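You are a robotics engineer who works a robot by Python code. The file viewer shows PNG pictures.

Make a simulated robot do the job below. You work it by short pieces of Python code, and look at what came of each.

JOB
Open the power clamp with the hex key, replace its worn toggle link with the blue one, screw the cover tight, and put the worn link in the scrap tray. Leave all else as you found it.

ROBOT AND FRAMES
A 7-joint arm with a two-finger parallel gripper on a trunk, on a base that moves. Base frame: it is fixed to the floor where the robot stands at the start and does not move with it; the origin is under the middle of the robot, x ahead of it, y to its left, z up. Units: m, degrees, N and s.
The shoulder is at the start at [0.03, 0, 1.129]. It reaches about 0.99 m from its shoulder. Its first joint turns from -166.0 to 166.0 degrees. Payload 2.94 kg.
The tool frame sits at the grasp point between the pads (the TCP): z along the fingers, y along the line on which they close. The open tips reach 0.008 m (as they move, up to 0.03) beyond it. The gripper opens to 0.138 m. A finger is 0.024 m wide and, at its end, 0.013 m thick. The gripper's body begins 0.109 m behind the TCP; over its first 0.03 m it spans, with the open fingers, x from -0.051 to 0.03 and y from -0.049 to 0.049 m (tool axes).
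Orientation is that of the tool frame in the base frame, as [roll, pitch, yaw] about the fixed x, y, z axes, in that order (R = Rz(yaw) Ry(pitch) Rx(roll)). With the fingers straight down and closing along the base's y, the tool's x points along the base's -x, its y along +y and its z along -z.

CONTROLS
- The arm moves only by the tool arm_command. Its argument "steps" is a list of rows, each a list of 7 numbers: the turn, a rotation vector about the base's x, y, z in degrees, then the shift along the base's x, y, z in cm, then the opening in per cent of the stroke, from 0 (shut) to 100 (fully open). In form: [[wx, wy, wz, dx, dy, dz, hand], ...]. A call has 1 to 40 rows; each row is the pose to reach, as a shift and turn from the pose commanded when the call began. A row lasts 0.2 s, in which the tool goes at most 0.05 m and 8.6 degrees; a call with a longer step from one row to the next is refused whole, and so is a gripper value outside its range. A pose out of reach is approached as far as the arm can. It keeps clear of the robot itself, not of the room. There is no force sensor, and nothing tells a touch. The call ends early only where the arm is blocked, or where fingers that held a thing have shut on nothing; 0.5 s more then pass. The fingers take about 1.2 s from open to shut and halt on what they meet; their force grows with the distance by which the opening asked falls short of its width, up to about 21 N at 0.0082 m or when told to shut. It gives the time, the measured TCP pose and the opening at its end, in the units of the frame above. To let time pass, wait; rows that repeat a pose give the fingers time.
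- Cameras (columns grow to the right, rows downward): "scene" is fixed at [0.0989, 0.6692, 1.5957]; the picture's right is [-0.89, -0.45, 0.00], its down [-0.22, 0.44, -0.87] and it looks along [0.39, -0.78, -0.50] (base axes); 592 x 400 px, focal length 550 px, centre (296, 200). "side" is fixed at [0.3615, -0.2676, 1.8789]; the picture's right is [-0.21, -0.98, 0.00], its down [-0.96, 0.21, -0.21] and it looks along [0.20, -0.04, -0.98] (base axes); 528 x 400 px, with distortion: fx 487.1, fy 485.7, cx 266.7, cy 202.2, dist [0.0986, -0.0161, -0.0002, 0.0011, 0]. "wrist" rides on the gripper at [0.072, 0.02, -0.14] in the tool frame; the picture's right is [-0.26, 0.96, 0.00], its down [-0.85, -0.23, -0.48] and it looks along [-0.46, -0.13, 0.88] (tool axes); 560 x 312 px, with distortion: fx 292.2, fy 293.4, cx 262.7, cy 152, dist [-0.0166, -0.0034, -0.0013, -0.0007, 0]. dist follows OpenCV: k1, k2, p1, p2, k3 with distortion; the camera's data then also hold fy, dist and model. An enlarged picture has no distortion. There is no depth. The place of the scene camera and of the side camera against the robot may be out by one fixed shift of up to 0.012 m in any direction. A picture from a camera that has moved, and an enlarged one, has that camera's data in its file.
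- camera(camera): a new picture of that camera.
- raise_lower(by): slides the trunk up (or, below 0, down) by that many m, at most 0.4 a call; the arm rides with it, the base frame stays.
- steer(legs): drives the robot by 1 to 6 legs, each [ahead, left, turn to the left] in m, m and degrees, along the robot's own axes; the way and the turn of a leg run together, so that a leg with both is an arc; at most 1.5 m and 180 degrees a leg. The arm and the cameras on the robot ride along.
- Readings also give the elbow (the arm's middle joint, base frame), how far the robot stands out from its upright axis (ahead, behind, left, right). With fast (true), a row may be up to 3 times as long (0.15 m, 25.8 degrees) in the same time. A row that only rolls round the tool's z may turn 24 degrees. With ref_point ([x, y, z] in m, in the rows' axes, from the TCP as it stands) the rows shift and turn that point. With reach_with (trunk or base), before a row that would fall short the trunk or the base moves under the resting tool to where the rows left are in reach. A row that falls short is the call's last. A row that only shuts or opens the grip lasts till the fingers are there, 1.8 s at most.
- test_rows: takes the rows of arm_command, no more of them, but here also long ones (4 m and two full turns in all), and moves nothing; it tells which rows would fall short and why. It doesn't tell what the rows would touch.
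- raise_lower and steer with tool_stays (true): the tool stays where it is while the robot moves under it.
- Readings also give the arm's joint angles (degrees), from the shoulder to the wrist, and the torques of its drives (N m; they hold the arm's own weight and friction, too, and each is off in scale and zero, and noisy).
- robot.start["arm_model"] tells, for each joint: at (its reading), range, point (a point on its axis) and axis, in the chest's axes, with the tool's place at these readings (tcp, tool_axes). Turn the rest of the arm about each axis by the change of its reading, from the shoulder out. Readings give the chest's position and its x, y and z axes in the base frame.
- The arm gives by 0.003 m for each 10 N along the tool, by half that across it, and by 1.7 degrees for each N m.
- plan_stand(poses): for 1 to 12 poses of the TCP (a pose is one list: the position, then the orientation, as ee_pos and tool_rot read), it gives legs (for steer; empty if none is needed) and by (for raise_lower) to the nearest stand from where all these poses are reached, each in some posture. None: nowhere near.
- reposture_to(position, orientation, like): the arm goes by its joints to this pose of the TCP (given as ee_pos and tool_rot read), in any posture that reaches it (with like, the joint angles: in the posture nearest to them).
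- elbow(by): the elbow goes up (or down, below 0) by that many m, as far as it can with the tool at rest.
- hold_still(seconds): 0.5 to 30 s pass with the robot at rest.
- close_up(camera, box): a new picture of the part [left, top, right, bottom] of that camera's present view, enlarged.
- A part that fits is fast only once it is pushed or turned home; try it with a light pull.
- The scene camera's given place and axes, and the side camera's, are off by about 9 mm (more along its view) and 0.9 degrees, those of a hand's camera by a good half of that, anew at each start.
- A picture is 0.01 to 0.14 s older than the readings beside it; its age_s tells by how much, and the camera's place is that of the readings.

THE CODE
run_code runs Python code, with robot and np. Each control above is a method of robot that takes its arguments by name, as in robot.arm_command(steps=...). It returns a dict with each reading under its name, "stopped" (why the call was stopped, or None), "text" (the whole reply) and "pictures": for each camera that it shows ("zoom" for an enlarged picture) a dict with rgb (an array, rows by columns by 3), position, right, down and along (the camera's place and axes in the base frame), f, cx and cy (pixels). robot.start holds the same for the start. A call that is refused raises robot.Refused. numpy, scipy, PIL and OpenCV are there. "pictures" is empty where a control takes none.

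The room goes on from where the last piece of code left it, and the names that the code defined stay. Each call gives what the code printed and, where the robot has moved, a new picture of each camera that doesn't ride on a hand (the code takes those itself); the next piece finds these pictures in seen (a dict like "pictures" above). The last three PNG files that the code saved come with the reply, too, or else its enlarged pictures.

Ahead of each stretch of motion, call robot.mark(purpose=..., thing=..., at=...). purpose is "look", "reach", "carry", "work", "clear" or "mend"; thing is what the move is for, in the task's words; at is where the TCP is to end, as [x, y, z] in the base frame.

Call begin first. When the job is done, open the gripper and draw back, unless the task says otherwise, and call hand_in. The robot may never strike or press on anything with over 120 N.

Request:
begin()

```text
The code runs in /workdir/runs/start0.
clock: 0.0
ee_pos: [0.1466, -0.3028, 1.1166]
tool_rot: [179.4, -3.3, 179.8]
opening: 0.1379
joint angles: [-6.6, -16.0, -62.7, 118.6, -17.5, 72.2, -48.8]
joint torques: [0.12, 0.64, 2.27, -4.57, -0.17, 0.16, 0.04]
elbow: [-0.0505, -0.0406, 1.479]
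trunk travel left (down, up): [-0.349, 0.105]
robot x, y, heading: [-0.002, -0.0029, 0.1]
stands out: [0.283, 0.283, 0.283, 0.396]
chest position: [0.0005, -0.0007, 1.1297]
chest axes: [[1.0, 0.0, 0.0], [0.0, 1.0, 0.0], [0.0, 0.0, 1.0]]
at 0 s; pictures: scene, side
```

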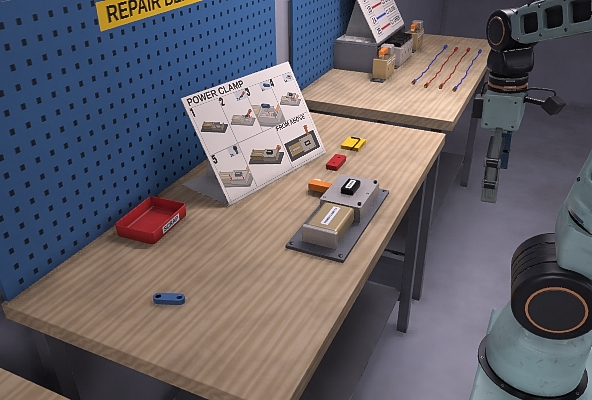

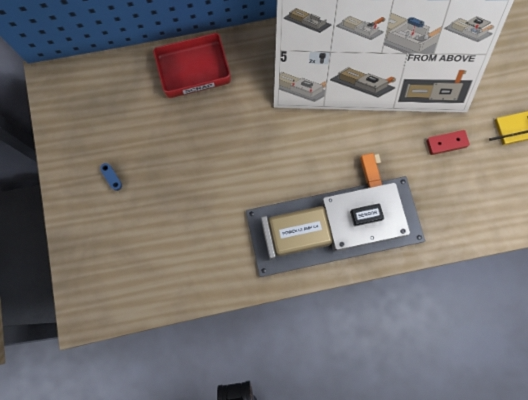

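```python
print(robot.start.keys())
print(robot.start['arm_model'])
from PIL import Image
def cu(cam, box, name):
    r = robot.close_up(camera=cam, box=box)
    p = r['pictures']['zoom']
    Image.fromarray(p['rgb']).save(name)
    return p
p1=cu('scene',[175,55,335,210],'a.png')
p2=cu('side',[240,140,440,290],'b.png')
p3=cu('scene',[270,120,400,270],'c.png')
print({k:(v if k!='rgb' else v.shape) for k,v in p1.items()})
print({k:(v if k!='rgb' else v.shape) for k,v in p2.items()})
```

```text
dict_keys(['stopped', 'text', 'clock', 'ee_pos', 'tool_rot', 'opening', 'joint angles', 'joint torques', 'elbow', 'trunk travel left (down, up)', 'robot x, y, heading', 'stands out', 'chest position', 'chest axes', 'pictures', 'arm_model'])
{'at': [-6.6, -16.03, -62.7, 118.58, -17.46, 72.2, -48.79], 'range': [[-164.0, 164.0], [-84.0, 118.0], [-147.0, 147.0], [2.0, 147.0], [-164.0, 164.0], [-115.0, 115.0], [-172.0, 172.0]], 'point': [[0.03, 0.0, -0.14], [0.03, 0.0, 0.0], [0.0004, -0.0034, 0.1038], [-0.0503, -0.0399, 0.3503], [0.0181, -0.1346, 0.3422], [0.1622, -0.3049, 0.2592], [0.1581, -0.3042, 0.1894]], 'axis': [[0.0, 0.0, -1.0], [-0.1149, 0.9934, 0.0], [-0.2743, -0.0317, 0.9611], [0.7958, 0.5537, 0.2454], [0.6054, -0.7155, -0.3486], [0.7539, 0.656, -0.0373], [-0.0581, 0.0099, -0.9983]], 'slides': [False, False, False, False, False, False, False], 'tcp': [0.1464, -0.3022, -0.0123], 'tool_axes': [[-0.9983, 0.0037, 0.0581], [0.0043, 0.9999, 0.0097], [-0.0581, 0.0099, -0.9983]]}
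{'position': array([0.0989, 0.6692, 1.5957]), 'right': array([-0.8942, -0.4477,  0.    ]), 'down': array([-0.2226,  0.4446, -0.8677]), 'along': array([ 0.3885, -0.7758, -0.4972]), 'f': 1418.1, 'cx': 401.8, 'cy': 374.2, 'age_s': 0.043, 'rgb': (400, 592, 3)}
{'position': array([ 0.3615, -0.2676,  1.8789]), 'right': array([-0.2104, -0.9776,  0.    ]), 'down': array([-0.9564,  0.2059, -0.2072]), 'along': array([ 0.2026, -0.0436, -0.9783]), 'f': 1296.2, 'cx': 71.8, 'cy': 165.5, 'age_s': 0.044, 'rgb': (399, 528, 3)}
at 0 s; pictures: a.png, b.png, c.png
```

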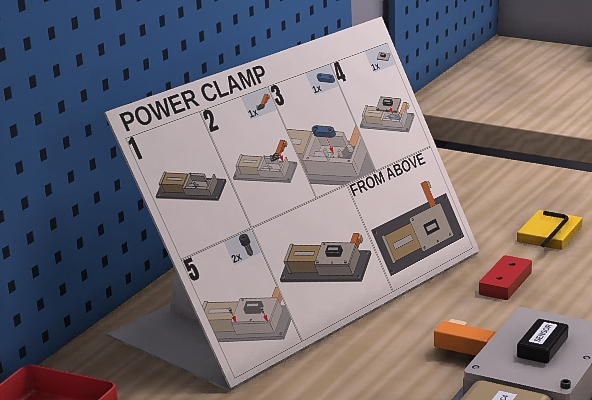

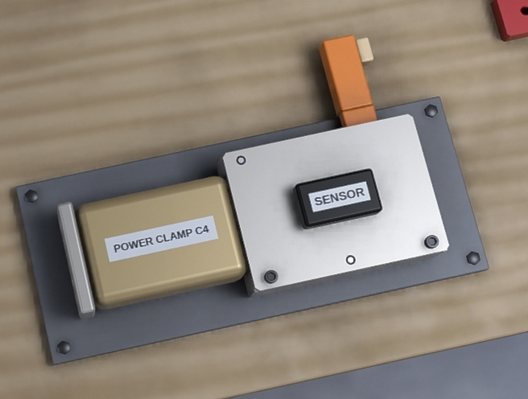

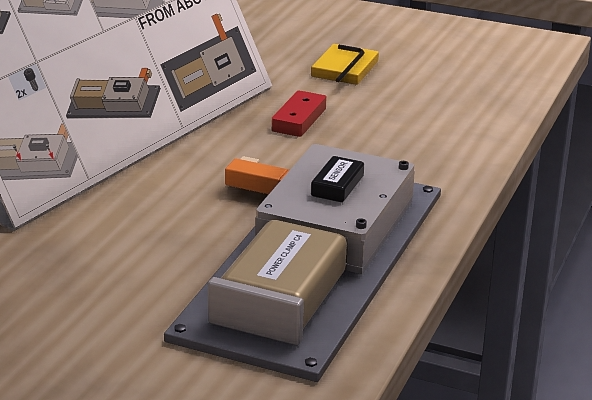

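```python
p1=cu('scene',[215,65,310,135],'a.png')
p2=cu('side',[275,0,400,110],'b.png')
p3=cu('side',[380,0,510,110],'c.png')
```

```text
at 0 s; pictures: a.png, b.png, c.png
```

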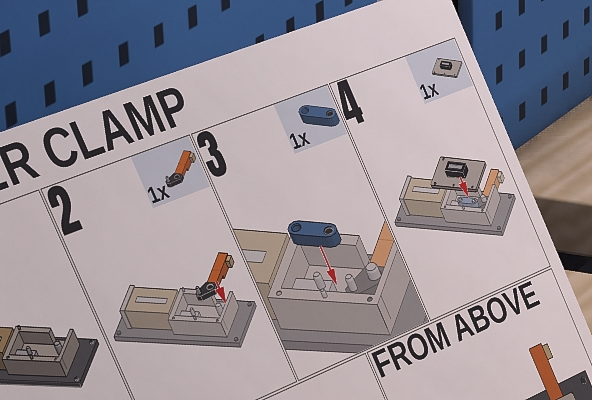

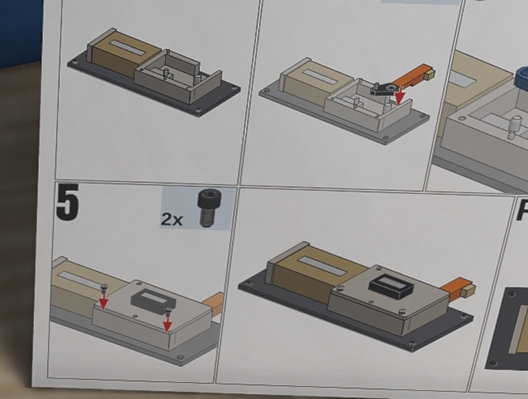

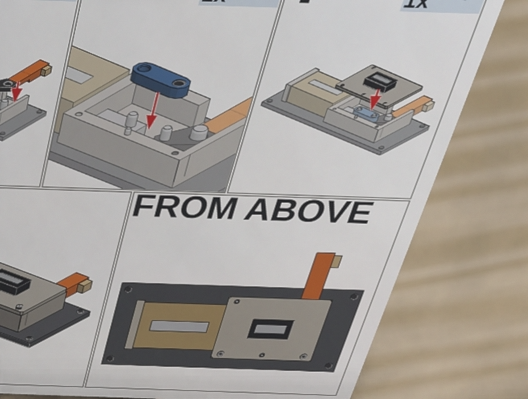

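```python
p1=cu('scene',[315,125,380,175],'a.png')
p2=cu('side',[420,95,528,175],'b.png')
p3=cu('scene',[315,165,390,220],'c.png')
```

```text
at 0 s; pictures: a.png, b.png, c.png
```

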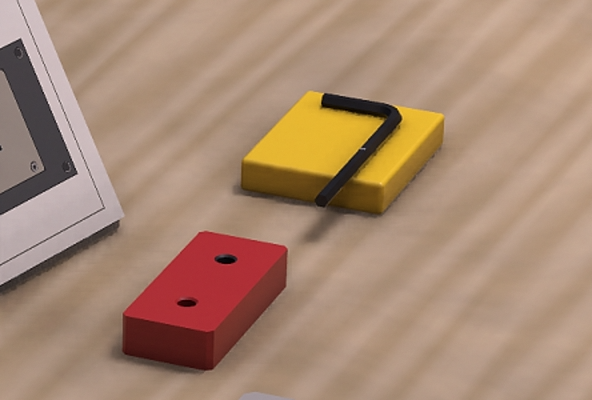

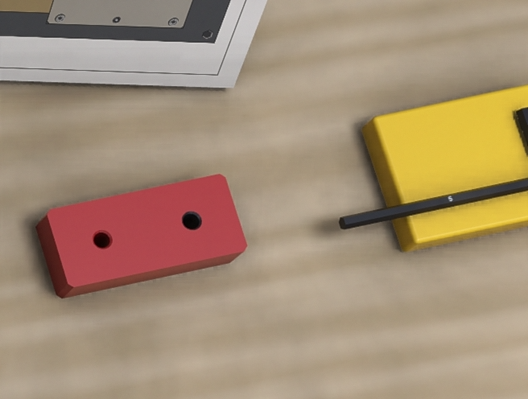

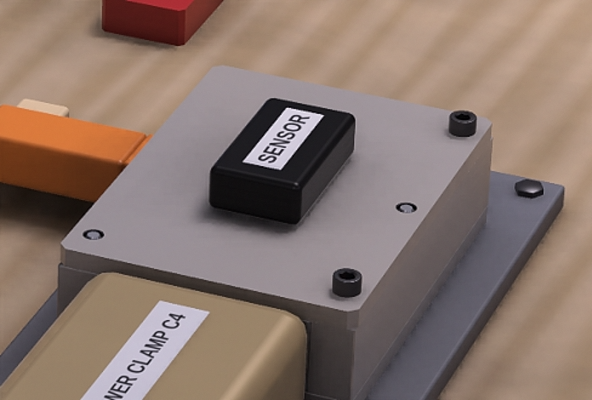

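```python
import cv2
p1=cu('side',[425,122,475,162],'a.png')
p2=cu('side',[80,152,145,202],'b.png')
p3=cu('scene',[140,278,200,318],'c.png')
for k,v in robot.start['pictures'].items():
    print(k,{a:(b if a!='rgb' else b.shape) for a,b in v.items()})
print(robot.start['text'])
```

```text
scene {'position': array([0.0989, 0.6692, 1.5957]), 'right': array([-0.8942, -0.4477,  0.    ]), 'down': array([-0.2226,  0.4446, -0.8677]), 'along': array([ 0.3885, -0.7758, -0.4972]), 'f': 549.5, 'cx': 296.0, 'cy': 200.0, 'age_s': 0.043, 'rgb': (400, 592, 3)}
wrist {'position': array([ 0.0831, -0.2847,  1.2606]), 'right': array([ 0.2652,  0.9641, -0.0071]), 'down': array([ 0.8744, -0.2374,  0.4233]), 'along': array([ 0.4064, -0.1184, -0.906 ]), 'f': 292.2, 'cx': 262.7, 'cy': 152.0, 'fy': 293.4, 'dist': array([-0.0166, -0.0034, -0.0013, -0.0007,  0.    ]), 'model': 'radial', 'age_s': 0.027, 'rgb': (312, 560, 3)}
side {'position': array([ 0.3615, -0.2676,  1.8789]), 'right': array([-0.2104, -0.9776,  0.    ]), 'down': array([-0.9564,  0.2059, -0.2072]), 'along': array([ 0.2026, -0.0436, -0.9783]), 'f': 487.1, 'cx': 266.7, 'cy': 202.2, 'fy': 485.7, 'dist': array([ 0.0986, -0.0161, -0.0002,  0.0011,  0.    ]), 'model': 'radial', 'age_s': 0.044, 'rgb': (400, 528, 3)}
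clock: 0.0
ee_pos: [0.1466, -0.3028, 1.1166]
tool_rot: [179.4, -3.3, 179.8]
opening: 0.1379
joint angles: [-6.6, -16.0, -62.7, 118.6, -17.5, 72.2, -48.8]
joint torques: [0.12, 0.64, 2.27, -4.57, -0.17, 0.16, 0.04]
elbow: [-0.0505, -0.0406, 1.479]
trunk travel left (down, up): [-0.349, 0.105]
robot x, y, heading: [-0.002, -0.0029, 0.1]
stands out: [0.283, 0.283, 0.283, 0.396]
chest position: [0.0005, -0.0007, 1.1297]
chest axes: [[1.0, 0.0, 0.0], [0.0, 1.0, 0.0], [0.0, 0.0, 1.0]]
at 0 s; pictures: a.png, b.png, c.png
```

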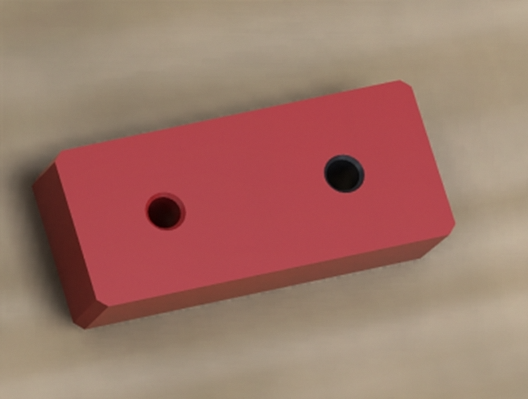

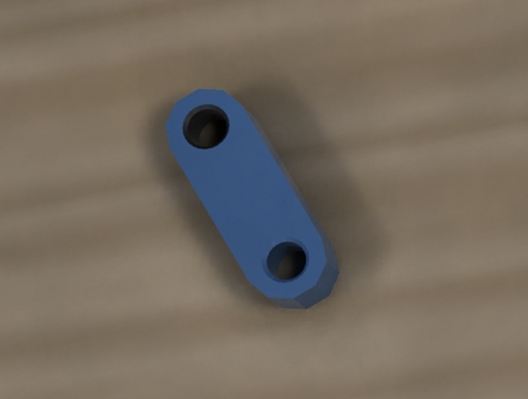

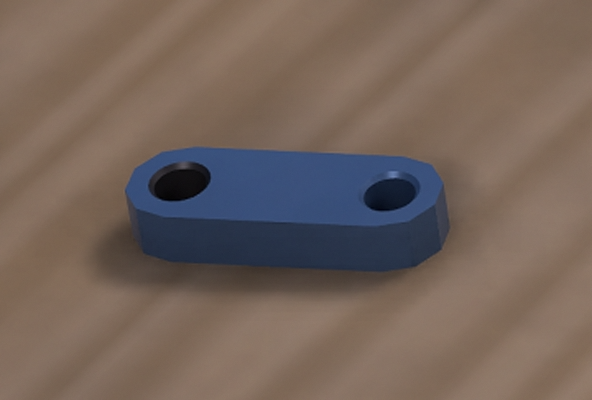

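```python
r=robot.camera(camera='wrist')
w0=r['pictures']['wrist']
print({a:(b if a!='rgb' else b.shape) for a,b in w0.items()})
print(r.keys())
print(r['text'])
Image.fromarray(w0['rgb']).resize((1120,624),Image.LANCZOS).save('a.png')
```

```text
{'position': array([ 0.0831, -0.2847,  1.2606]), 'right': array([ 0.2652,  0.9641, -0.0071]), 'down': array([ 0.8744, -0.2374,  0.4233]), 'along': array([ 0.4064, -0.1184, -0.906 ]), 'f': 292.2, 'cx': 262.7, 'cy': 152.0, 'fy': 293.4, 'dist': array([-0.0166, -0.0034, -0.0013, -0.0007,  0.    ]), 'model': 'radial', 'age_s': 0.027, 'rgb': (312, 560, 3)}
dict_keys(['stopped', 'text', 'taken', 'pictures'])
taken
at 0 s; pictures: a.png
```

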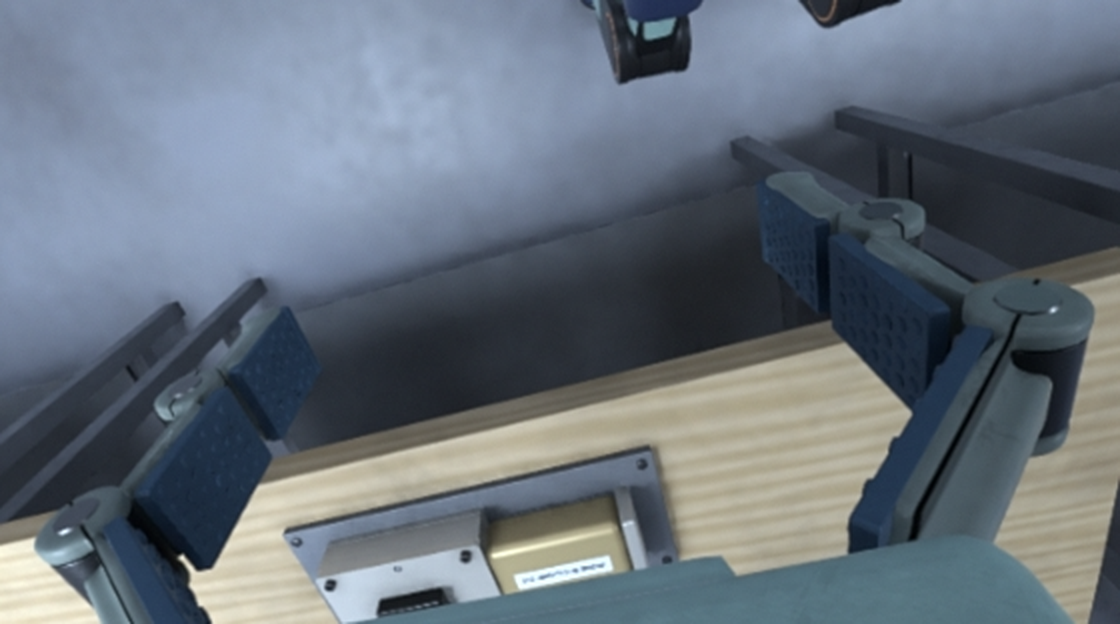

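```python
from scipy.spatial.transform import Rotation as Rot
from scipy.optimize import least_squares
np.set_printoptions(precision=4,suppress=True,linewidth=150)
def camR(p): return np.array([p['right'],p['down'],p['along']]).T
def ray(p,uv):
    if 'dist' in p:
        K=np.array([[p['f'],0,p['cx']],[0,p['fy'],p['cy']],[0,0,1]])
        x=cv2.undistortPoints(np.array([[uv]],float),K,p['dist'])[0,0]
    else:
        x=np.array([(uv[0]-p['cx'])/p['f'],(uv[1]-p['cy'])/p.get('fy',p['f'])])
    d=camR(p)@np.array([x[0],x[1],1.0])
    return np.array(p['position']),d/np.linalg.norm(d)
def proj(p,X):
    c=camR(p).T@(np.array(X)-p['position'])
    if 'dist' in p:
        K=np.array([[p['f'],0,p['cx']],[0,p['fy'],p['cy']],[0,0,1]])
        return cv2.projectPoints(c.reshape(1,3),np.zeros(3),np.zeros(3),K,p['dist'])[0][0,0]
    return np.array([p['cx']+p['f']*c[0]/c[2],p['cy']+p['f']*c[1]/c[2]])
def tri(rays):
    A=np.zeros((3,3));b=np.zeros(3)
    for o,d in rays:
        M=np.eye(3)-np.outer(d,d);A+=M;b+=M@o
    X=np.linalg.solve(A,b)
    return X,[round(float(np.linalg.norm(np.cross(X-o,d)))*1000,2) for o,d in rays]
def onz(p,uv,z):
    o,d=ray(p,uv);return o+d*(z-o[2])/d[2]
S1=cu('scene',[315,165,390,220],'a.png')
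D1=cu('side',[315,175,425,258],'b.png')
W1=cu('wrist',[140,240,260,310],'c.png')
print({a:(b if a!='rgb' else b.shape) for a,b in W1.items()})
```

```text
{'position': array([ 0.0831, -0.2847,  1.2606]), 'right': array([ 0.2652,  0.9641, -0.0071]), 'down': array([ 0.8744, -0.2374,  0.4233]), 'along': array([ 0.4064, -0.1184, -0.906 ]), 'f': 1279.7, 'cx': 556.6, 'cy': -384.8, 'age_s': 0.027, 'rgb': (312, 560, 3)}
at 0 s; pictures: a.png, b.png, c.png
```

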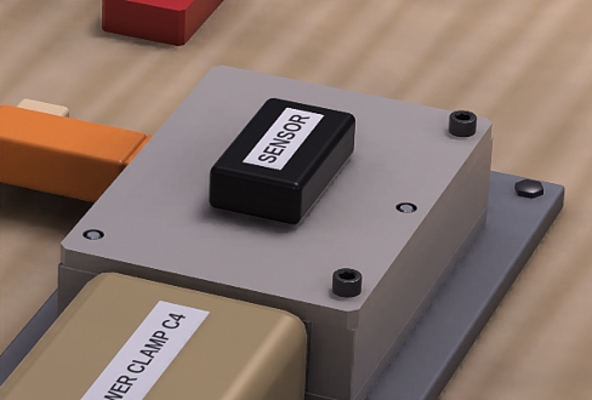

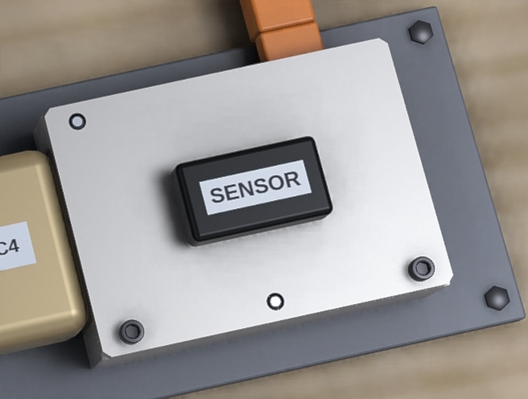

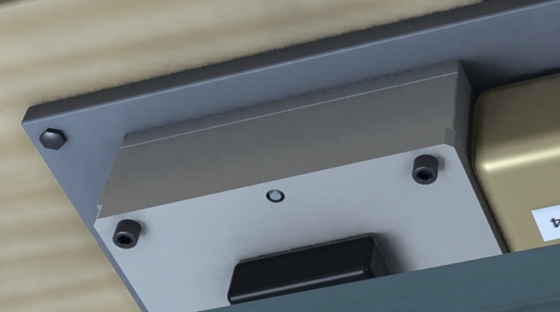

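```python
F={'scrA':((346,275),(132,331),(425,175)),'scrB':((463,117),(423,267),(125,239)),'dowel':((406,208),(275.5,301),(275,196)),'bolt':((529,185),(498,297),(52,139))}
for k,(a,b,c) in F.items():
    print(k,tri([ray(S1,a),ray(D1,b)]),tri([ray(S1,a),ray(D1,b),ray(W1,c)]),tri([ray(S1,a),ray(W1,c)]))
print('dowel2',tri([ray(S1,(93,235)),ray(D1,(77.5,121))]))
S2=cu('scene',[315,125,380,175],'a.png')
D2=cu('side',[420,95,528,175],'b.png')
for k,(a,b) in {'hole_red':((187,302),(102,239)),'hole_dark':((226,259),(191.5,220.5)),'keytip':((320,202),(341,223)),'yel1':((243,160),(371,118)),'yel2':((383,184),(416,243)),'keymark':((363,149),(451,199))}.items():
    print(k,tri([ray(S2,a),ray(D2,b)]))
S3=cu('scene',[140,278,200,318],'c.png');D3=cu('side',[80,152,145,202],'c.png')
for k,(a,b) in {'ldark':((179,181),(205.5,126)),'lplain':((388,190),(285,261))}.items():
    print(k,tri([ray(S3,a),ray(D3,b)]))
```

```text
scrA (array([ 0.461 , -0.431 ,  0.9294]), [15.91, 15.91]) (array([ 0.46  , -0.4384,  0.9166]), [21.01, 12.93, 9.36]) (array([ 0.4785, -0.4514,  0.9032]), [12.36, 12.36])
scrB (array([ 0.4623, -0.553 ,  0.9312]), [16.89, 16.89]) (array([ 0.4611, -0.5618,  0.9182]), [21.97, 13.76, 9.31]) (array([ 0.4844, -0.5849,  0.8997]), [11.91, 11.91])
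dowel (array([ 0.4616, -0.4923,  0.9244]), [16.4, 16.4]) (array([ 0.4605, -0.5003,  0.9118]), [21.36, 13.37, 9.12]) (array([ 0.4812, -0.5179,  0.8958]), [11.95, 11.95])
bolt (array([ 0.4474, -0.594 ,  0.8874]), [17.34, 17.34]) (array([ 0.4456, -0.6031,  0.874 ]), [22.76, 13.79, 9.94]) (array([ 0.4685, -0.6288,  0.8527]), [13.03, 13.03])
dowel2 (array([ 0.5527, -0.4315,  0.92  ]), [16.16, 16.16])
hole_red (array([ 0.6337, -0.6896,  0.8853]), [19.06, 19.06])
hole_dark (array([ 0.6339, -0.7286,  0.8863]), [19.64, 19.64])
keytip (array([ 0.6196, -0.7892,  0.8882]), [20.32, 20.32])
yel1 (array([ 0.6633, -0.8179,  0.8851]), [20.4, 20.4])
yel2 (array([ 0.6046, -0.8178,  0.8876]), [20.45, 20.45])
keymark (array([ 0.6196, -0.8357,  0.8921]), [20.9, 20.9])
ldark (array([0.7277, 0.0134, 0.8694]), [11.44, 11.44])
lplain (array([ 0.686 , -0.0024,  0.871 ]), [11.83, 11.83])
at 0 s; pictures: a.png, b.png, c.png
```

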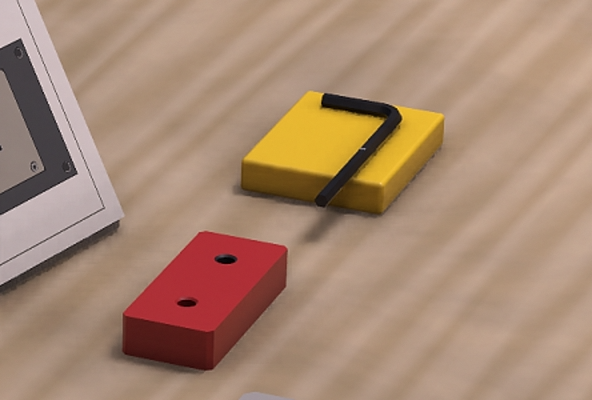

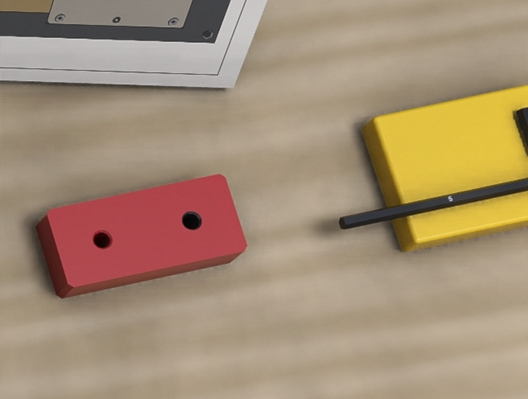

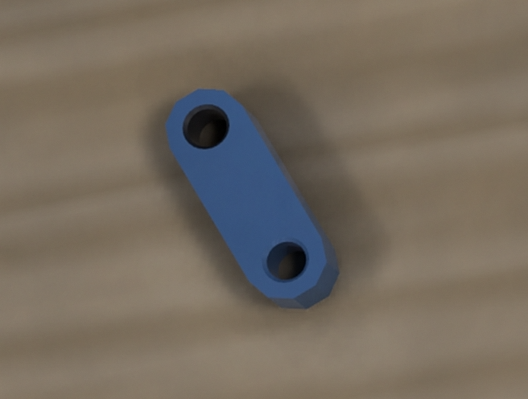

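```python
OBS=[] # (cam, pic-meta, name, uv)
def meta(p): return {k:v for k,v in p.items() if k!='rgb'}
def add(cam,p,name,uv): OBS.append((cam,meta(p),name,np.array(uv,float)))
for k,(a,b,c) in F.items():
    add('scene',S1,k,a);add('side',D1,k,b);add('wrist',W1,k,c)
add('scene',S1,'dowel2',(93,235));add('side',D1,'dowel2',(77.5,121))
for k,(a,b) in {'hole_red':((187,302),(102,239)),'hole_dark':((226,259),(191.5,220.5)),'keytip':((320,202),(341,223)),'keymark':((363,149),(451,199))}.items():
    add('scene',S2,k,a);add('side',D2,k,b)
for k,(a,b) in {'ldark':((179,181),(205.5,126)),'lplain':((388,190),(285,261))}.items():
    add('scene',S3,k,a);add('side',D3,k,b)
def corr(p,c):
    q=dict(p);R=camR(p)
    q['position']=p['position']+R@c[:3]
    R2=R@Rot.from_rotvec(c[3:6]).as_matrix()
    q['right'],q['down'],q['along']=R2.T
    return q
names=sorted({o[2] for o in OBS});cams=['scene','side','wrist']
X0=np.array([tri([ray(o[1],o[3]) for o in OBS if o[2]==n])[0] for n in names])
def res(x):
    C=x[:18].reshape(3,6);X=dict(zip(names,x[18:].reshape(-1,3)));r=[]
    for cam,p,n,uv in OBS: r+=list((proj(corr(p,C[cams.index(cam)]),X[n])-uv)/1.0)
    for i,s in enumerate([1,1,0.5]): r+=list(C[i,:3]/(0.008*s))+list(C[i,3:]/(np.radians(0.7)*s))
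    r+=[(X['scrA'][2]-X['scrB'][2])/0.0002,(X['dowel'][2]-X['dowel2'][2])/0.0002,(X['hole_red'][2]-X['hole_dark'][2])/0.0002,(X['ldark'][2]-X['lplain'][2])/0.0002]
    return np.array(r)
s=least_squares(res,np.r_[np.zeros(18),X0.ravel()],x_scale=0.001)
CC=dict(zip(cams,s.x[:18].reshape(3,6)));P=dict(zip(names,s.x[18:].reshape(-1,3)))
print(s.cost);print(CC)
for n in names: print(n,P[n])
sd=corr(robot.start['pictures']['side'],CC['side']);sc=corr(robot.start['pictures']['scene'],CC['scene'])
print('table corner',tri([ray(sd,(59,348)),ray(sc,(292,404))]), tri([ray(sd,(24,63)),ray(sc,(3,304))]))
zt=P['ldark'][2]-0.012
for n,uv in {'edgeL':(59,348),'edgeR':(527,247),'tray':(192,66),'cardL':(274,107),'cardR':(468,112),'plate1':(247,208),'plate2':(258,277),'plate3':(425,241),'plate4':(406,176)}.items(): print(n,onz(sd,uv,zt))
print('tableR',onz(sc,(445,135),zt))
K1=cu('scene',[337,132,370,156],'a.png');K2=cu('side',[484,108,528,148],'b.png');K3=cu('scene',[400,0,592,400],'c.png')
```

```text
6.592266829027706
{'scene': array([ 0.0085,  0.0064, -0.003 , -0.004 ,  0.0087,  0.0142]), 'side': array([ 0.0027, -0.0045,  0.0028,  0.0056, -0.003 , -0.0072]), 'wrist': array([ 0.0009,  0.0018, -0.0008, -0.0016,  0.002 ,  0.0046])}
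bolt [ 0.4452 -0.6098  0.8631]
dowel [ 0.4594 -0.5048  0.9037]
dowel2 [ 0.5512 -0.4412  0.9036]
hole_dark [ 0.6338 -0.7452  0.8659]
hole_red [ 0.6334 -0.7048  0.8659]
keymark [ 0.6199 -0.8569  0.8685]
keytip [ 0.6197 -0.8084  0.8658]
ldark [0.7269 0.0091 0.8625]
lplain [ 0.6855 -0.0067  0.8625]
scrA [ 0.4587 -0.4419  0.9096]
scrB [ 0.46   -0.567   0.9096]
table corner (array([0.3692, 0.1383, 0.8672]), [9.24, 9.24]) (array([1.0099, 0.1528, 0.8487]), [0.99, 0.99])
edgeL [0.3782 0.1484 0.8505]
edgeR [ 0.3835 -0.8201  0.8505]
tray [ 0.9308 -0.2132  0.8505]
cardL [ 0.7963 -0.3757  0.8505]
cardR [ 0.6945 -0.7901  0.8505]
plate1 [ 0.581  -0.2711  0.8505]
plate2 [ 0.4321 -0.265   0.8505]
plate3 [ 0.4358 -0.623   0.8505]
plate4 [ 0.5807 -0.6218  0.8505]
tableR [ 0.386  -1.0866  0.8505]
at 0 s; pictures: a.png, b.png, c.png
```

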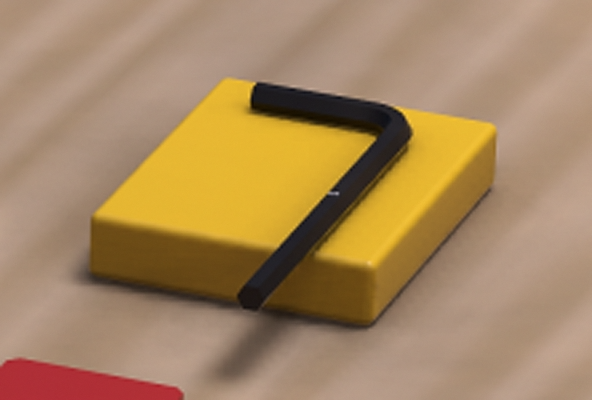

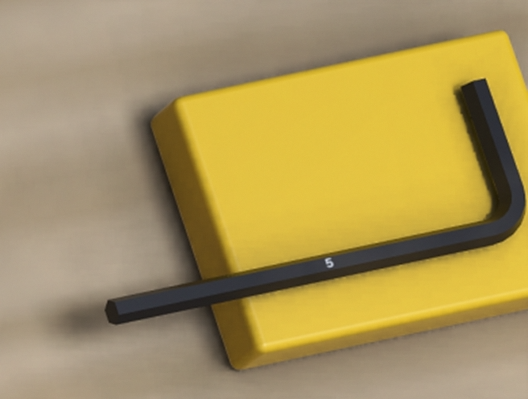

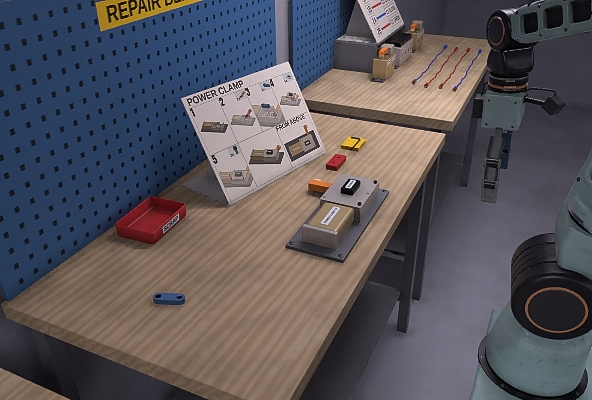

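```python
def show(p,name,box=None,sc=2,gamma=1.0,pts=None):
    im=p['rgb']
    if gamma!=1: im=(255*(im/255.)**gamma).astype(np.uint8)
    if box is None: box=[0,0,im.shape[1],im.shape[0]]
    im=np.ascontiguousarray(im[box[1]:box[3],box[0]:box[2]])
    im=cv2.resize(im,None,fx=sc,fy=sc,interpolation=cv2.INTER_CUBIC)
    if pts is not None:
        for u in pts:
            cv2.drawMarker(im,(int(round((u[0]-box[0]+0.5)*sc-0.5)),int(round((u[1]-box[1]+0.5)*sc-0.5))),(0,255,0),cv2.MARKER_CROSS,9,1)
    Image.fromarray(im).save(name)
show(K1,'a.png',[215,235,325,325],8,0.5)
show(K2,'b.png',[90,270,200,345],8,0.5)
show(K2,'c.png',[400,60,528,270],4,0.5)
k2=corr(K2,CC['side'])
for uv in [(112,312),(474,83),(499,178),(450,243),(178,99),(505,32),(262,348)]: print(onz(k2,uv,0.866))
```

```text
[ 0.6194 -0.8087  0.866 ]
[ 0.6538 -0.9016  0.866 ]
[ 0.6317 -0.9001  0.866 ]
[ 0.6196 -0.885   0.866 ]
[ 0.6634 -0.8373  0.866 ]
[ 0.6638 -0.9119  0.866 ]
[ 0.605 -0.838  0.866]
at 0 s; pictures: a.png, b.png, c.png
```

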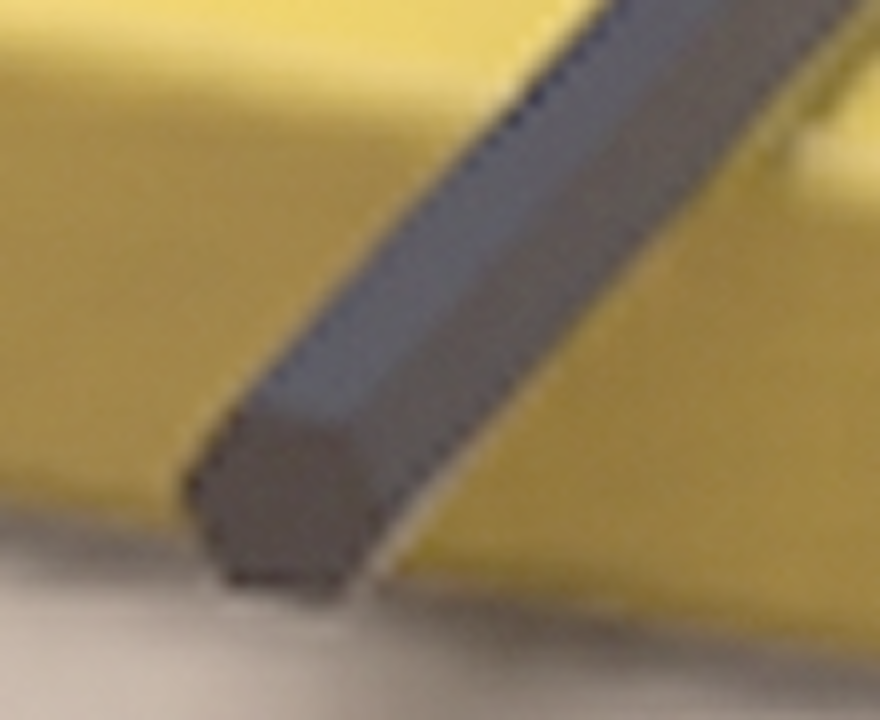

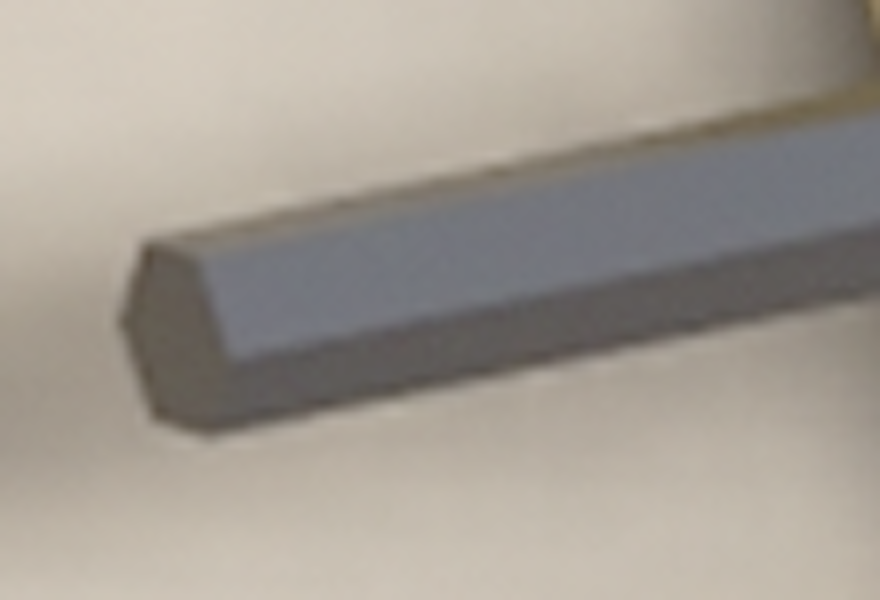

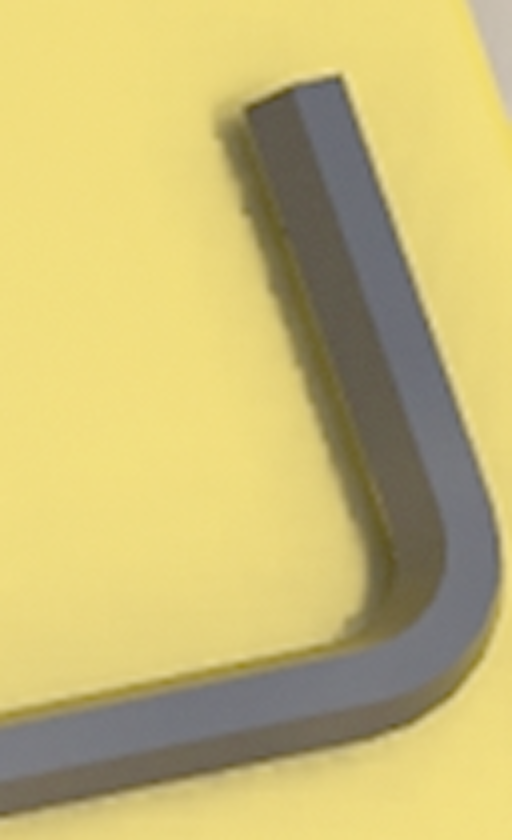

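```python
AM=robot.start['arm_model']
Q0=np.array(AM['at']);RNG=np.array(AM['range']);JP=np.array(AM['point']);JA=np.array(AM['axis']);JA/=np.linalg.norm(JA,axis=1)[:,None]
T0=np.array(AM['tcp']);R0=Rot.from_matrix(np.array(AM['tool_axes']).T).as_matrix()
def fk(q,pts=False):
    R=np.eye(3);t=np.zeros(3);out=[]
    for i in range(7):
        out.append(R@JP[i]+t)
        Ri=Rot.from_rotvec(JA[i]*np.radians(q[i]-Q0[i])).as_matrix()
        t=t+R@(JP[i]-Ri@JP[i]);R=R@Ri
    return (R@T0+t,R@R0,out) if pts else (R@T0+t,R@R0)
def ik(p,R,chest,q0,w=0.002):
    def f(q):
        a,B=fk(q)
        return np.r_[(a+chest-p)*1000,np.degrees(Rot.from_matrix(B@R.T).as_rotvec())*3,(q-q0)*w]
    s=least_squares(f,np.clip(q0,RNG[:,0]+.1,RNG[:,1]-.1),bounds=(RNG[:,0],RNG[:,1]))
    return s.x,np.linalg.norm(s.fun[:6])
for j4 in [2,10,20,30,40,50,60]:
    q=Q0.copy();q[3]=j4;o=fk(q,True)[2];print(j4,np.linalg.norm(o[5]-o[1]))
def Rz(a): return Rot.from_euler('z',a,degrees=True).as_matrix()
def Ry(a): return Rot.from_euler('y',a,degrees=True).as_matrix()
def Rx(a): return Rot.from_euler('x',a,degrees=True).as_matrix()
def Rdown(az): return Rz(az)@np.diag([1.,-1,-1])   # tool x at azimuth az
def eul(R): return Rot.from_matrix(R).as_euler('xyz',degrees=True)
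Rpick=Ry(-30)@Rdown(-90);print(Rpick)
for base in [(0.06,-0.32),(0.06,-0.42)]:
    ch=np.array([base[0],base[1],1.13]);print(base)
    q=Q0
    for n,p,R in [('pick',[0.607,-0.82,0.888],Rpick),('stand',[0.70,-0.68,0.90],Rz(90)@Ry(90)@Rpick),('stand2',[0.68,-0.74,0.90],Rz(135)@Ry(90)@Rpick),('regrip',[0.655,-0.685,0.91],Rdown(45)),('scrA',[0.46,-0.44,0.965],Rdown(180)),('scrB',[0.46,-0.567,0.965],Rdown(180)),('link',[0.706,0,0.885],Rdown(200)),('tray',[0.89,-0.21,0.89],Ry(-30)@Rdown(90))]:
        q,e=ik(np.array(p),R,ch,q);print(n,q.round(0),round(e,2))
poses=[[0.607,-0.82,0.888]+list(eul(Rpick)),[0.633,-0.705,0.91]+list(eul(Rdown(45))),[0.706,0,0.885]+list(eul(Rdown(200))),[0.89,-0.21,0.89]+list(eul(Ry(-30)@Rdown(90))),[0.46,-0.44,0.965]+list(eul(Rdown(180)))]
print(robot.plan_stand(poses=poses)['text'])
cu('scene',[380,200,592,400],'a.png');
```

```text
2 0.7110764532763575
10 0.7132489666068225
20 0.7110793785568573
30 0.7034991071091943
40 0.6905658775257639
50 0.6723781825114258
60 0.6490745384944379
[[ 0.    -0.866  0.5  ]
 [-1.    -0.     0.   ]
 [ 0.    -0.5   -0.866]]
(0.06, -0.32)
pick [  60.   58.   14.   67.   20.   39. -158.] 0.0
stand [  -5.   70.  -31.   67.  -44.   49. -155.] 0.0
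stand2 [ -17.   85.  -71.  101.  -26.  -37. -172.] 0.0
regrip [   9.   89.  -98.   49.  -86.  -97. -103.] 0.0
scrA [ -52.   27.  -63.  127. -164.  -37. -172.] 102.46
scrB [ -34.   36.  -60.  121. -164.  -34. -172.] 143.57
link [ -28.   87.  -16.    2. -164.  -94. -172.] 9.1
tray [ -24.   71.  -38.   50. -137.  -40.  -99.] 0.0
(0.06, -0.42)
pick [  20.   54.  -39.   89. -100.  -50.   -9.] 0.0
stand [ -32.   93.  -80.   71. -150.  -51.  -11.] 0.0
stand2 [ -12.   57.  -39.  111. -164.   29.  -60.] 0.0
regrip [  13.   54.  -23.   68. -159.  -62.  -82.] 0.0
scrA [ -60.   22.  -60.  127. -164.  -40. -172.] 65.29
scrB [ -48.   29.  -62.  126. -164.  -36. -172.] 111.9
link [ -36.   83.  -19.   11. -161.  -82. -168.] 17.47
tray [ -29.   76.  -39.   36. -145.  -46.  -82.] 0.0
legs: [[0.15, -0.3, 0.0]]
by: 0.0
at 0 s; pictures: scene, side, a.png
```

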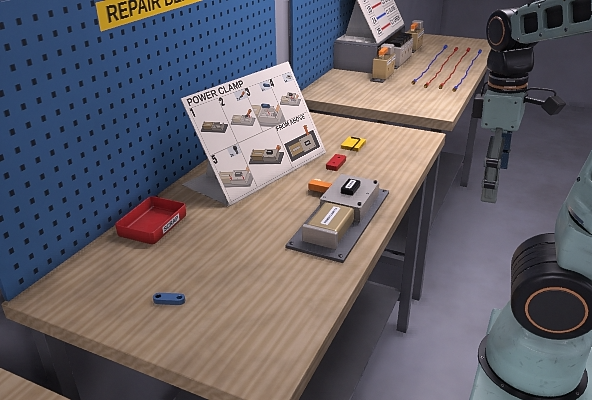

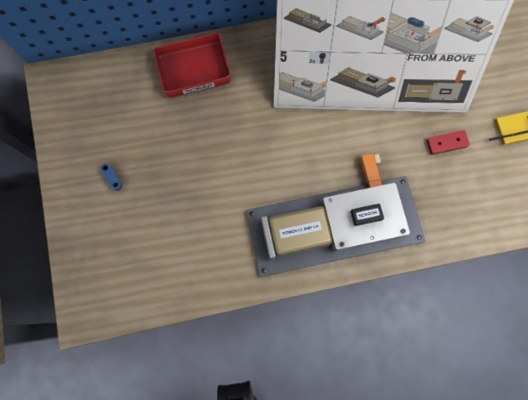

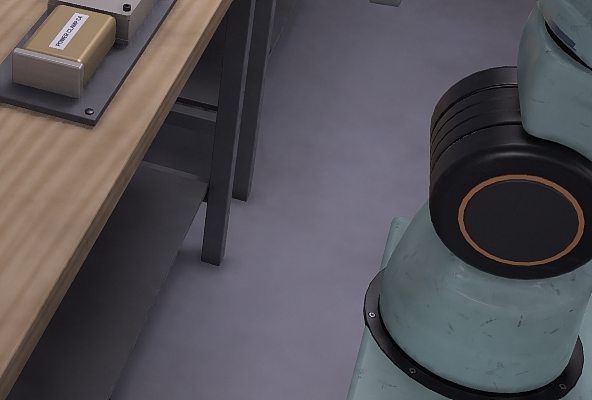

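```python
robot.mark(purpose='reach',thing='hex key',at=[0.232,-0.623,1.117])
r=robot.steer(legs=[[0.085,-0.32,0]])
print(r['text'])
LAST=r
w=robot.camera(camera='wrist')['pictures']['wrist'];print(meta(w))
show(w,'a.png')
```

```text
clock: 3.3
ee_pos: [0.2279, -0.6265, 1.1168]
tool_rot: [179.5, -3.3, 179.5]
opening: 0.1379
joint angles: [-6.6, -16.0, -62.8, 118.6, -17.4, 72.2, -48.8]
joint torques: [0.45, 0.42, 2.57, -4.41, -0.27, 0.1, 0.09]
elbow: [0.032, -0.3614, 1.4786]
trunk travel left (down, up): [-0.349, 0.105]
robot x, y, heading: [0.0829, -0.322, -0.5]
stands out: [0.283, 0.283, 0.283, 0.396]
chest position: [0.0834, -0.3227, 1.129]
chest axes: [[1.0, -0.0075, -0.0001], [0.0075, 1.0, 0.0003], [0.0001, -0.0003, 1.0]]
{'position': array([ 0.1638, -0.6083,  1.2613]), 'right': array([ 0.2727,  0.9621, -0.004 ]), 'down': array([ 0.8726, -0.2455,  0.4223]), 'along': array([ 0.4053, -0.1187, -0.9064]), 'f': 292.2, 'cx': 262.7, 'cy': 152.0, 'fy': 293.4, 'dist': array([-0.0166, -0.0034, -0.0013, -0.0007,  0.    ]), 'model': 'radial', 'age_s': 0.044}
at 3 s; pictures: scene, side, a.png
```

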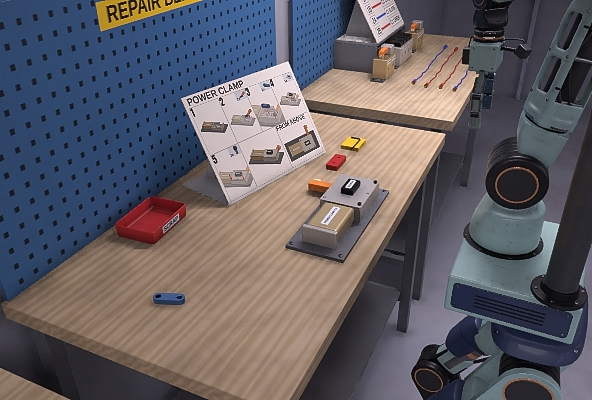

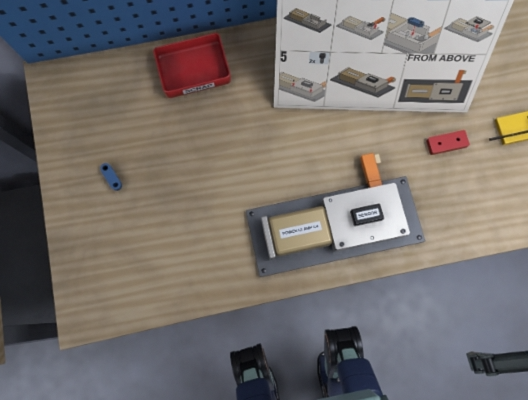

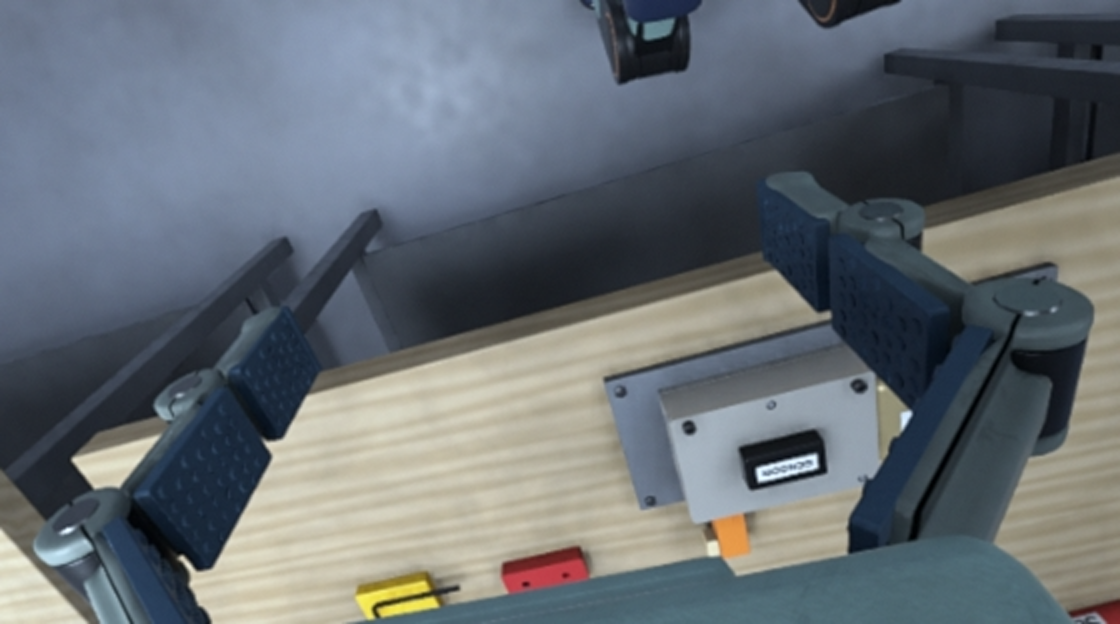

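```python
from scipy.ndimage import map_coordinates, gaussian_filter
def pose(r): return np.array(r['ee_pos']),Rot.from_euler('xyz',r['tool_rot'],degrees=True).as_matrix()
CMD=dict(p=pose(LAST)[0],R=pose(LAST)[1],g=100.)
LOG=[]
def send(way,test=False,fast=False,quiet=False):
    """way: list of (p,R,g) absolute"""
    global LAST
    rows=[list(np.degrees(Rot.from_matrix(R@CMD['R'].T).as_rotvec()))+list((np.array(p)-CMD['p'])*100)+[float(g)] for p,R,g in way]
    rows=[[float(v) for v in a] for a in rows]
    if test: print(robot.test_rows(steps=rows)['text']);return
    r=robot.arm_command(steps=rows,fast=True) if fast else robot.arm_command(steps=rows)
    LAST=r;CMD.update(p=np.array(way[-1][0],float),R=way[-1][1],g=way[-1][2])
    p,R=pose(r);e=(p-CMD['p'])*1000;er=np.degrees(Rot.from_matrix(R@CMD['R'].T).as_rotvec())
    LOG.append((dict(CMD),{k:v for k,v in r.items() if k!='pictures'}))
    if not quiet: print('t',r['clock'],'pos',p,'err',e.round(2),er.round(2),'open',r['opening'],'\n  q',r['joint angles'],'tq',r['joint torques'],'chest',r['chest position'][2])
    if r['stopped']: print('STOPPED',r['text'])
    return r
def seg(a,b,v=0.035,w=7.0,n=None,ease=True):
    p0,Ra,g0=a;p1,Rb,g1=b;p0=np.array(p0,float);p1=np.array(p1,float)
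    rv=Rot.from_matrix(Rb@Ra.T).as_rotvec()
    if n is None: n=max(1,int(np.ceil(max(np.linalg.norm(p1-p0)/v,np.degrees(np.linalg.norm(rv))/w))))
    return [(p0+(p1-p0)*s,Rot.from_rotvec(rv*s).as_matrix()@Ra,g0+(g1-g0)*s) for s in np.arange(1,n+1)/n]
def cur(): return (CMD['p'].copy(),CMD['R'].copy(),CMD['g'])
def path(*wps,**k):
    out=[];a=cur()
    for b in wps: out+=seg(a,b,**k);a=b
    return out
def G(mm): return mm/138*100
SZ={'wrist':(560,312),'scene':(592,400),'side':(528,400)}
def full(cam):
    p=robot.camera(camera=cam)['pictures'][cam];p['cam']=cam;p['stop']=LAST['clock'];p['tool']=pose(LAST);return p
def zoom(cam,X,k=6,f=None,uv=None):
    f=f or full(cam)
    u=proj(corr(f,CC[cam]),X) if uv is None else uv
    W,H=SZ[cam];w,h=W/k,H/k
    if not(0<u[0]<W and 0<u[1]<H): return None
    l=np.clip(u[0]-w/2,0,W-w);t=np.clip(u[1]-h/2,0,H-h)
    p=robot.close_up(camera=cam,box=[float(l),float(t),float(l+w),float(t+h)])['pictures']['zoom']
    p['cam']=cam;p['stop']=LAST['clock'];p['tool']=pose(LAST);return p
DS={}
def cp(p):
    q=corr(p,CC[p['cam']])
    if p['cam']=='wrist' and p['stop'] in DS: q=corr(q,DS[p['stop']])
    return q
def projN(p,X):
    c=(np.asarray(X)-p['position'])@camR(p)
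    return np.stack([p['cx']+p['f']*c[...,0]/c[...,2],p['cy']+p.get('fy',p['f'])*c[...,1]/c[...,2]],-1)
def ortho(p,X,half=0.012,n=240):
    # x up, y left
    s=(np.arange(n)+.5)/n*2*half-half
    Wd=np.stack([X[0]-s[:,None]+0*s[None,:],X[1]-s[None,:]+0*s[:,None],np.full((n,n),X[2])],-1)
    uv=(projN(cp(p),Wd)-0.5).astype(np.float32)
    return cv2.remap(p['rgb'],uv[...,0],uv[...,1],cv2.INTER_CUBIC)
def findcirc(p,X,rr,half=0.012,n=240,sign=1):
    im=ortho(p,X,half,n);g=gaussian_filter(np.sqrt(im.astype(float)).sum(2),1.2);gy,gx=np.gradient(g);px=2*half/n
    m=np.hypot(gx,gy);sat=np.percentile(m,93)+1e-6;gx=gx/(m+sat);gy=gy/(m+sat)
    th=np.linspace(0,2*np.pi,72,endpoint=False);best=(-1,)
    for r in np.arange(rr[0]/px,rr[1]/px+.1,1):
        k=int(r)+2;kx=np.zeros((2*k+1,2*k+1));ky=kx.copy()
        for t in th:
            i,j=int(round(k+r*np.sin(t))),int(round(k+r*np.cos(t)));kx[i,j]+=np.cos(t);ky[i,j]+=np.sin(t)
        S=sign*(cv2.filter2D(gx,-1,kx,borderType=0)+cv2.filter2D(gy,-1,ky,borderType=0))/72
        i,j=np.unravel_index(S.argmax(),S.shape)
        if S[i,j]>best[0]: best=(S[i,j],j,i,r)
    from scipy.optimize import minimize
    def f(v):
        c=[v[1]+v[2]*np.sin(th),v[0]+v[2]*np.cos(th)]
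        return -sign*np.mean(map_coordinates(gx,c,order=1)*np.cos(th)+map_coordinates(gy,c,order=1)*np.sin(th))
    v0=np.array(best[1:],float)
    s=minimize(f,v0,method='Nelder-Mead',options=dict(initial_simplex=np.vstack([v0,v0+np.eye(3)*0.7])));j,i,r=s.x
    Y=np.array([X[0]+half-(i+.5)*px,X[1]+half-(j+.5)*px,X[2]])
    vis=(255*(im/255.)**0.7).astype(np.uint8)
    for t in th[::3]: cv2.circle(vis,(int(round(j+r*np.cos(t))),int(round(i+r*np.sin(t)))),0,(0,255,0),-1)
    return Y,r*px,-s.fun,vis
def montage(ims,name,cols=5):
    h=max(i.shape[0] for i in ims);w=max(i.shape[1] for i in ims);rows=(len(ims)+cols-1)//cols
    M=np.zeros((rows*h,min(cols,len(ims))*w,3),np.uint8)
    for k,i in enumerate(ims): M[k//cols*h:k//cols*h+i.shape[0],k%cols*w:k%cols*w+i.shape[1]]=i
    Image.fromarray(M).save(name)
RAD={'dowel':(0.003,0.0042),'dowel2':(0.003,0.0042),'hole_red':(0.0039,0.0047),'hole_dark':(0.0039,0.0047),'ldark':(0.0054,0.0064),'lplain':(0.0054,0.0064)}
PEND=[];PICS={}
def measure(cam,ns):
    f=full(cam);ims=[]
    for n in ns:
        p=zoom(cam,P[n],f=f)
        if p is None: continue
        PICS[(cam,p['stop'],n)]=p
        Y,r,sc_,vis=findcirc(p,P[n],RAD[n])
        cv2.putText(vis,f'{len(PEND)} {cam} {n}',(3,14),0,0.45,(255,255,0));ims.append(vis)
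        print(len(PEND),cam,n,((Y-P[n])*1000).round(2),round(r*1000,2),round(sc_,2))
        PEND.append((cam,meta(p),n,projN(cp(p),Y)))
    return ims
ims=measure('scene',list(RAD))+measure('side',list(RAD))+measure('wrist',list(RAD)[:4])
montage(ims,'a.png',6)
f=full('wrist')
for n in ['scrA','scrB','keytip']: PICS[('wrist',f['stop'],n)]=zoom('wrist',P[n],f=f)
```

```text
0 scene dowel [-0.15 -0.    0.  ] 3.52 0.65
1 scene dowel2 [-0.18  0.05  0.  ] 3.5 0.6
2 scene hole_red [-0.03 -0.31  0.  ] 4.22 0.53
3 scene hole_dark [-0.03 -0.02  0.  ] 4.13 0.63
4 scene ldark [-0.27  0.09  0.  ] 6.2 0.67
5 scene lplain [-0.99  0.96  0.  ] 5.2 0.73
6 side dowel [-0.34  0.27  0.  ] 3.53 0.7
7 side dowel2 [-0.14  0.06  0.  ] 3.53 0.71
8 side hole_red [ 0.02 -0.18  0.  ] 4.23 0.75
9 side hole_dark [-0.11 -0.18  0.  ] 4.22 0.83
10 side ldark [-0.06 -0.04  0.  ] 6.21 0.7
11 side lplain [-0.23 -0.25  0.  ] 5.18 0.72
12 wrist dowel [-2.89  3.11  0.  ] 3.66 0.75
13 wrist dowel2 [-3.89  2.94  0.  ] 3.31 0.62
14 wrist hole_red [-2.63  4.04  0.  ] 3.32 0.88
15 wrist hole_dark [-1.46  3.92  0.  ] 4.21 0.73
at 3 s; pictures: a.png
```

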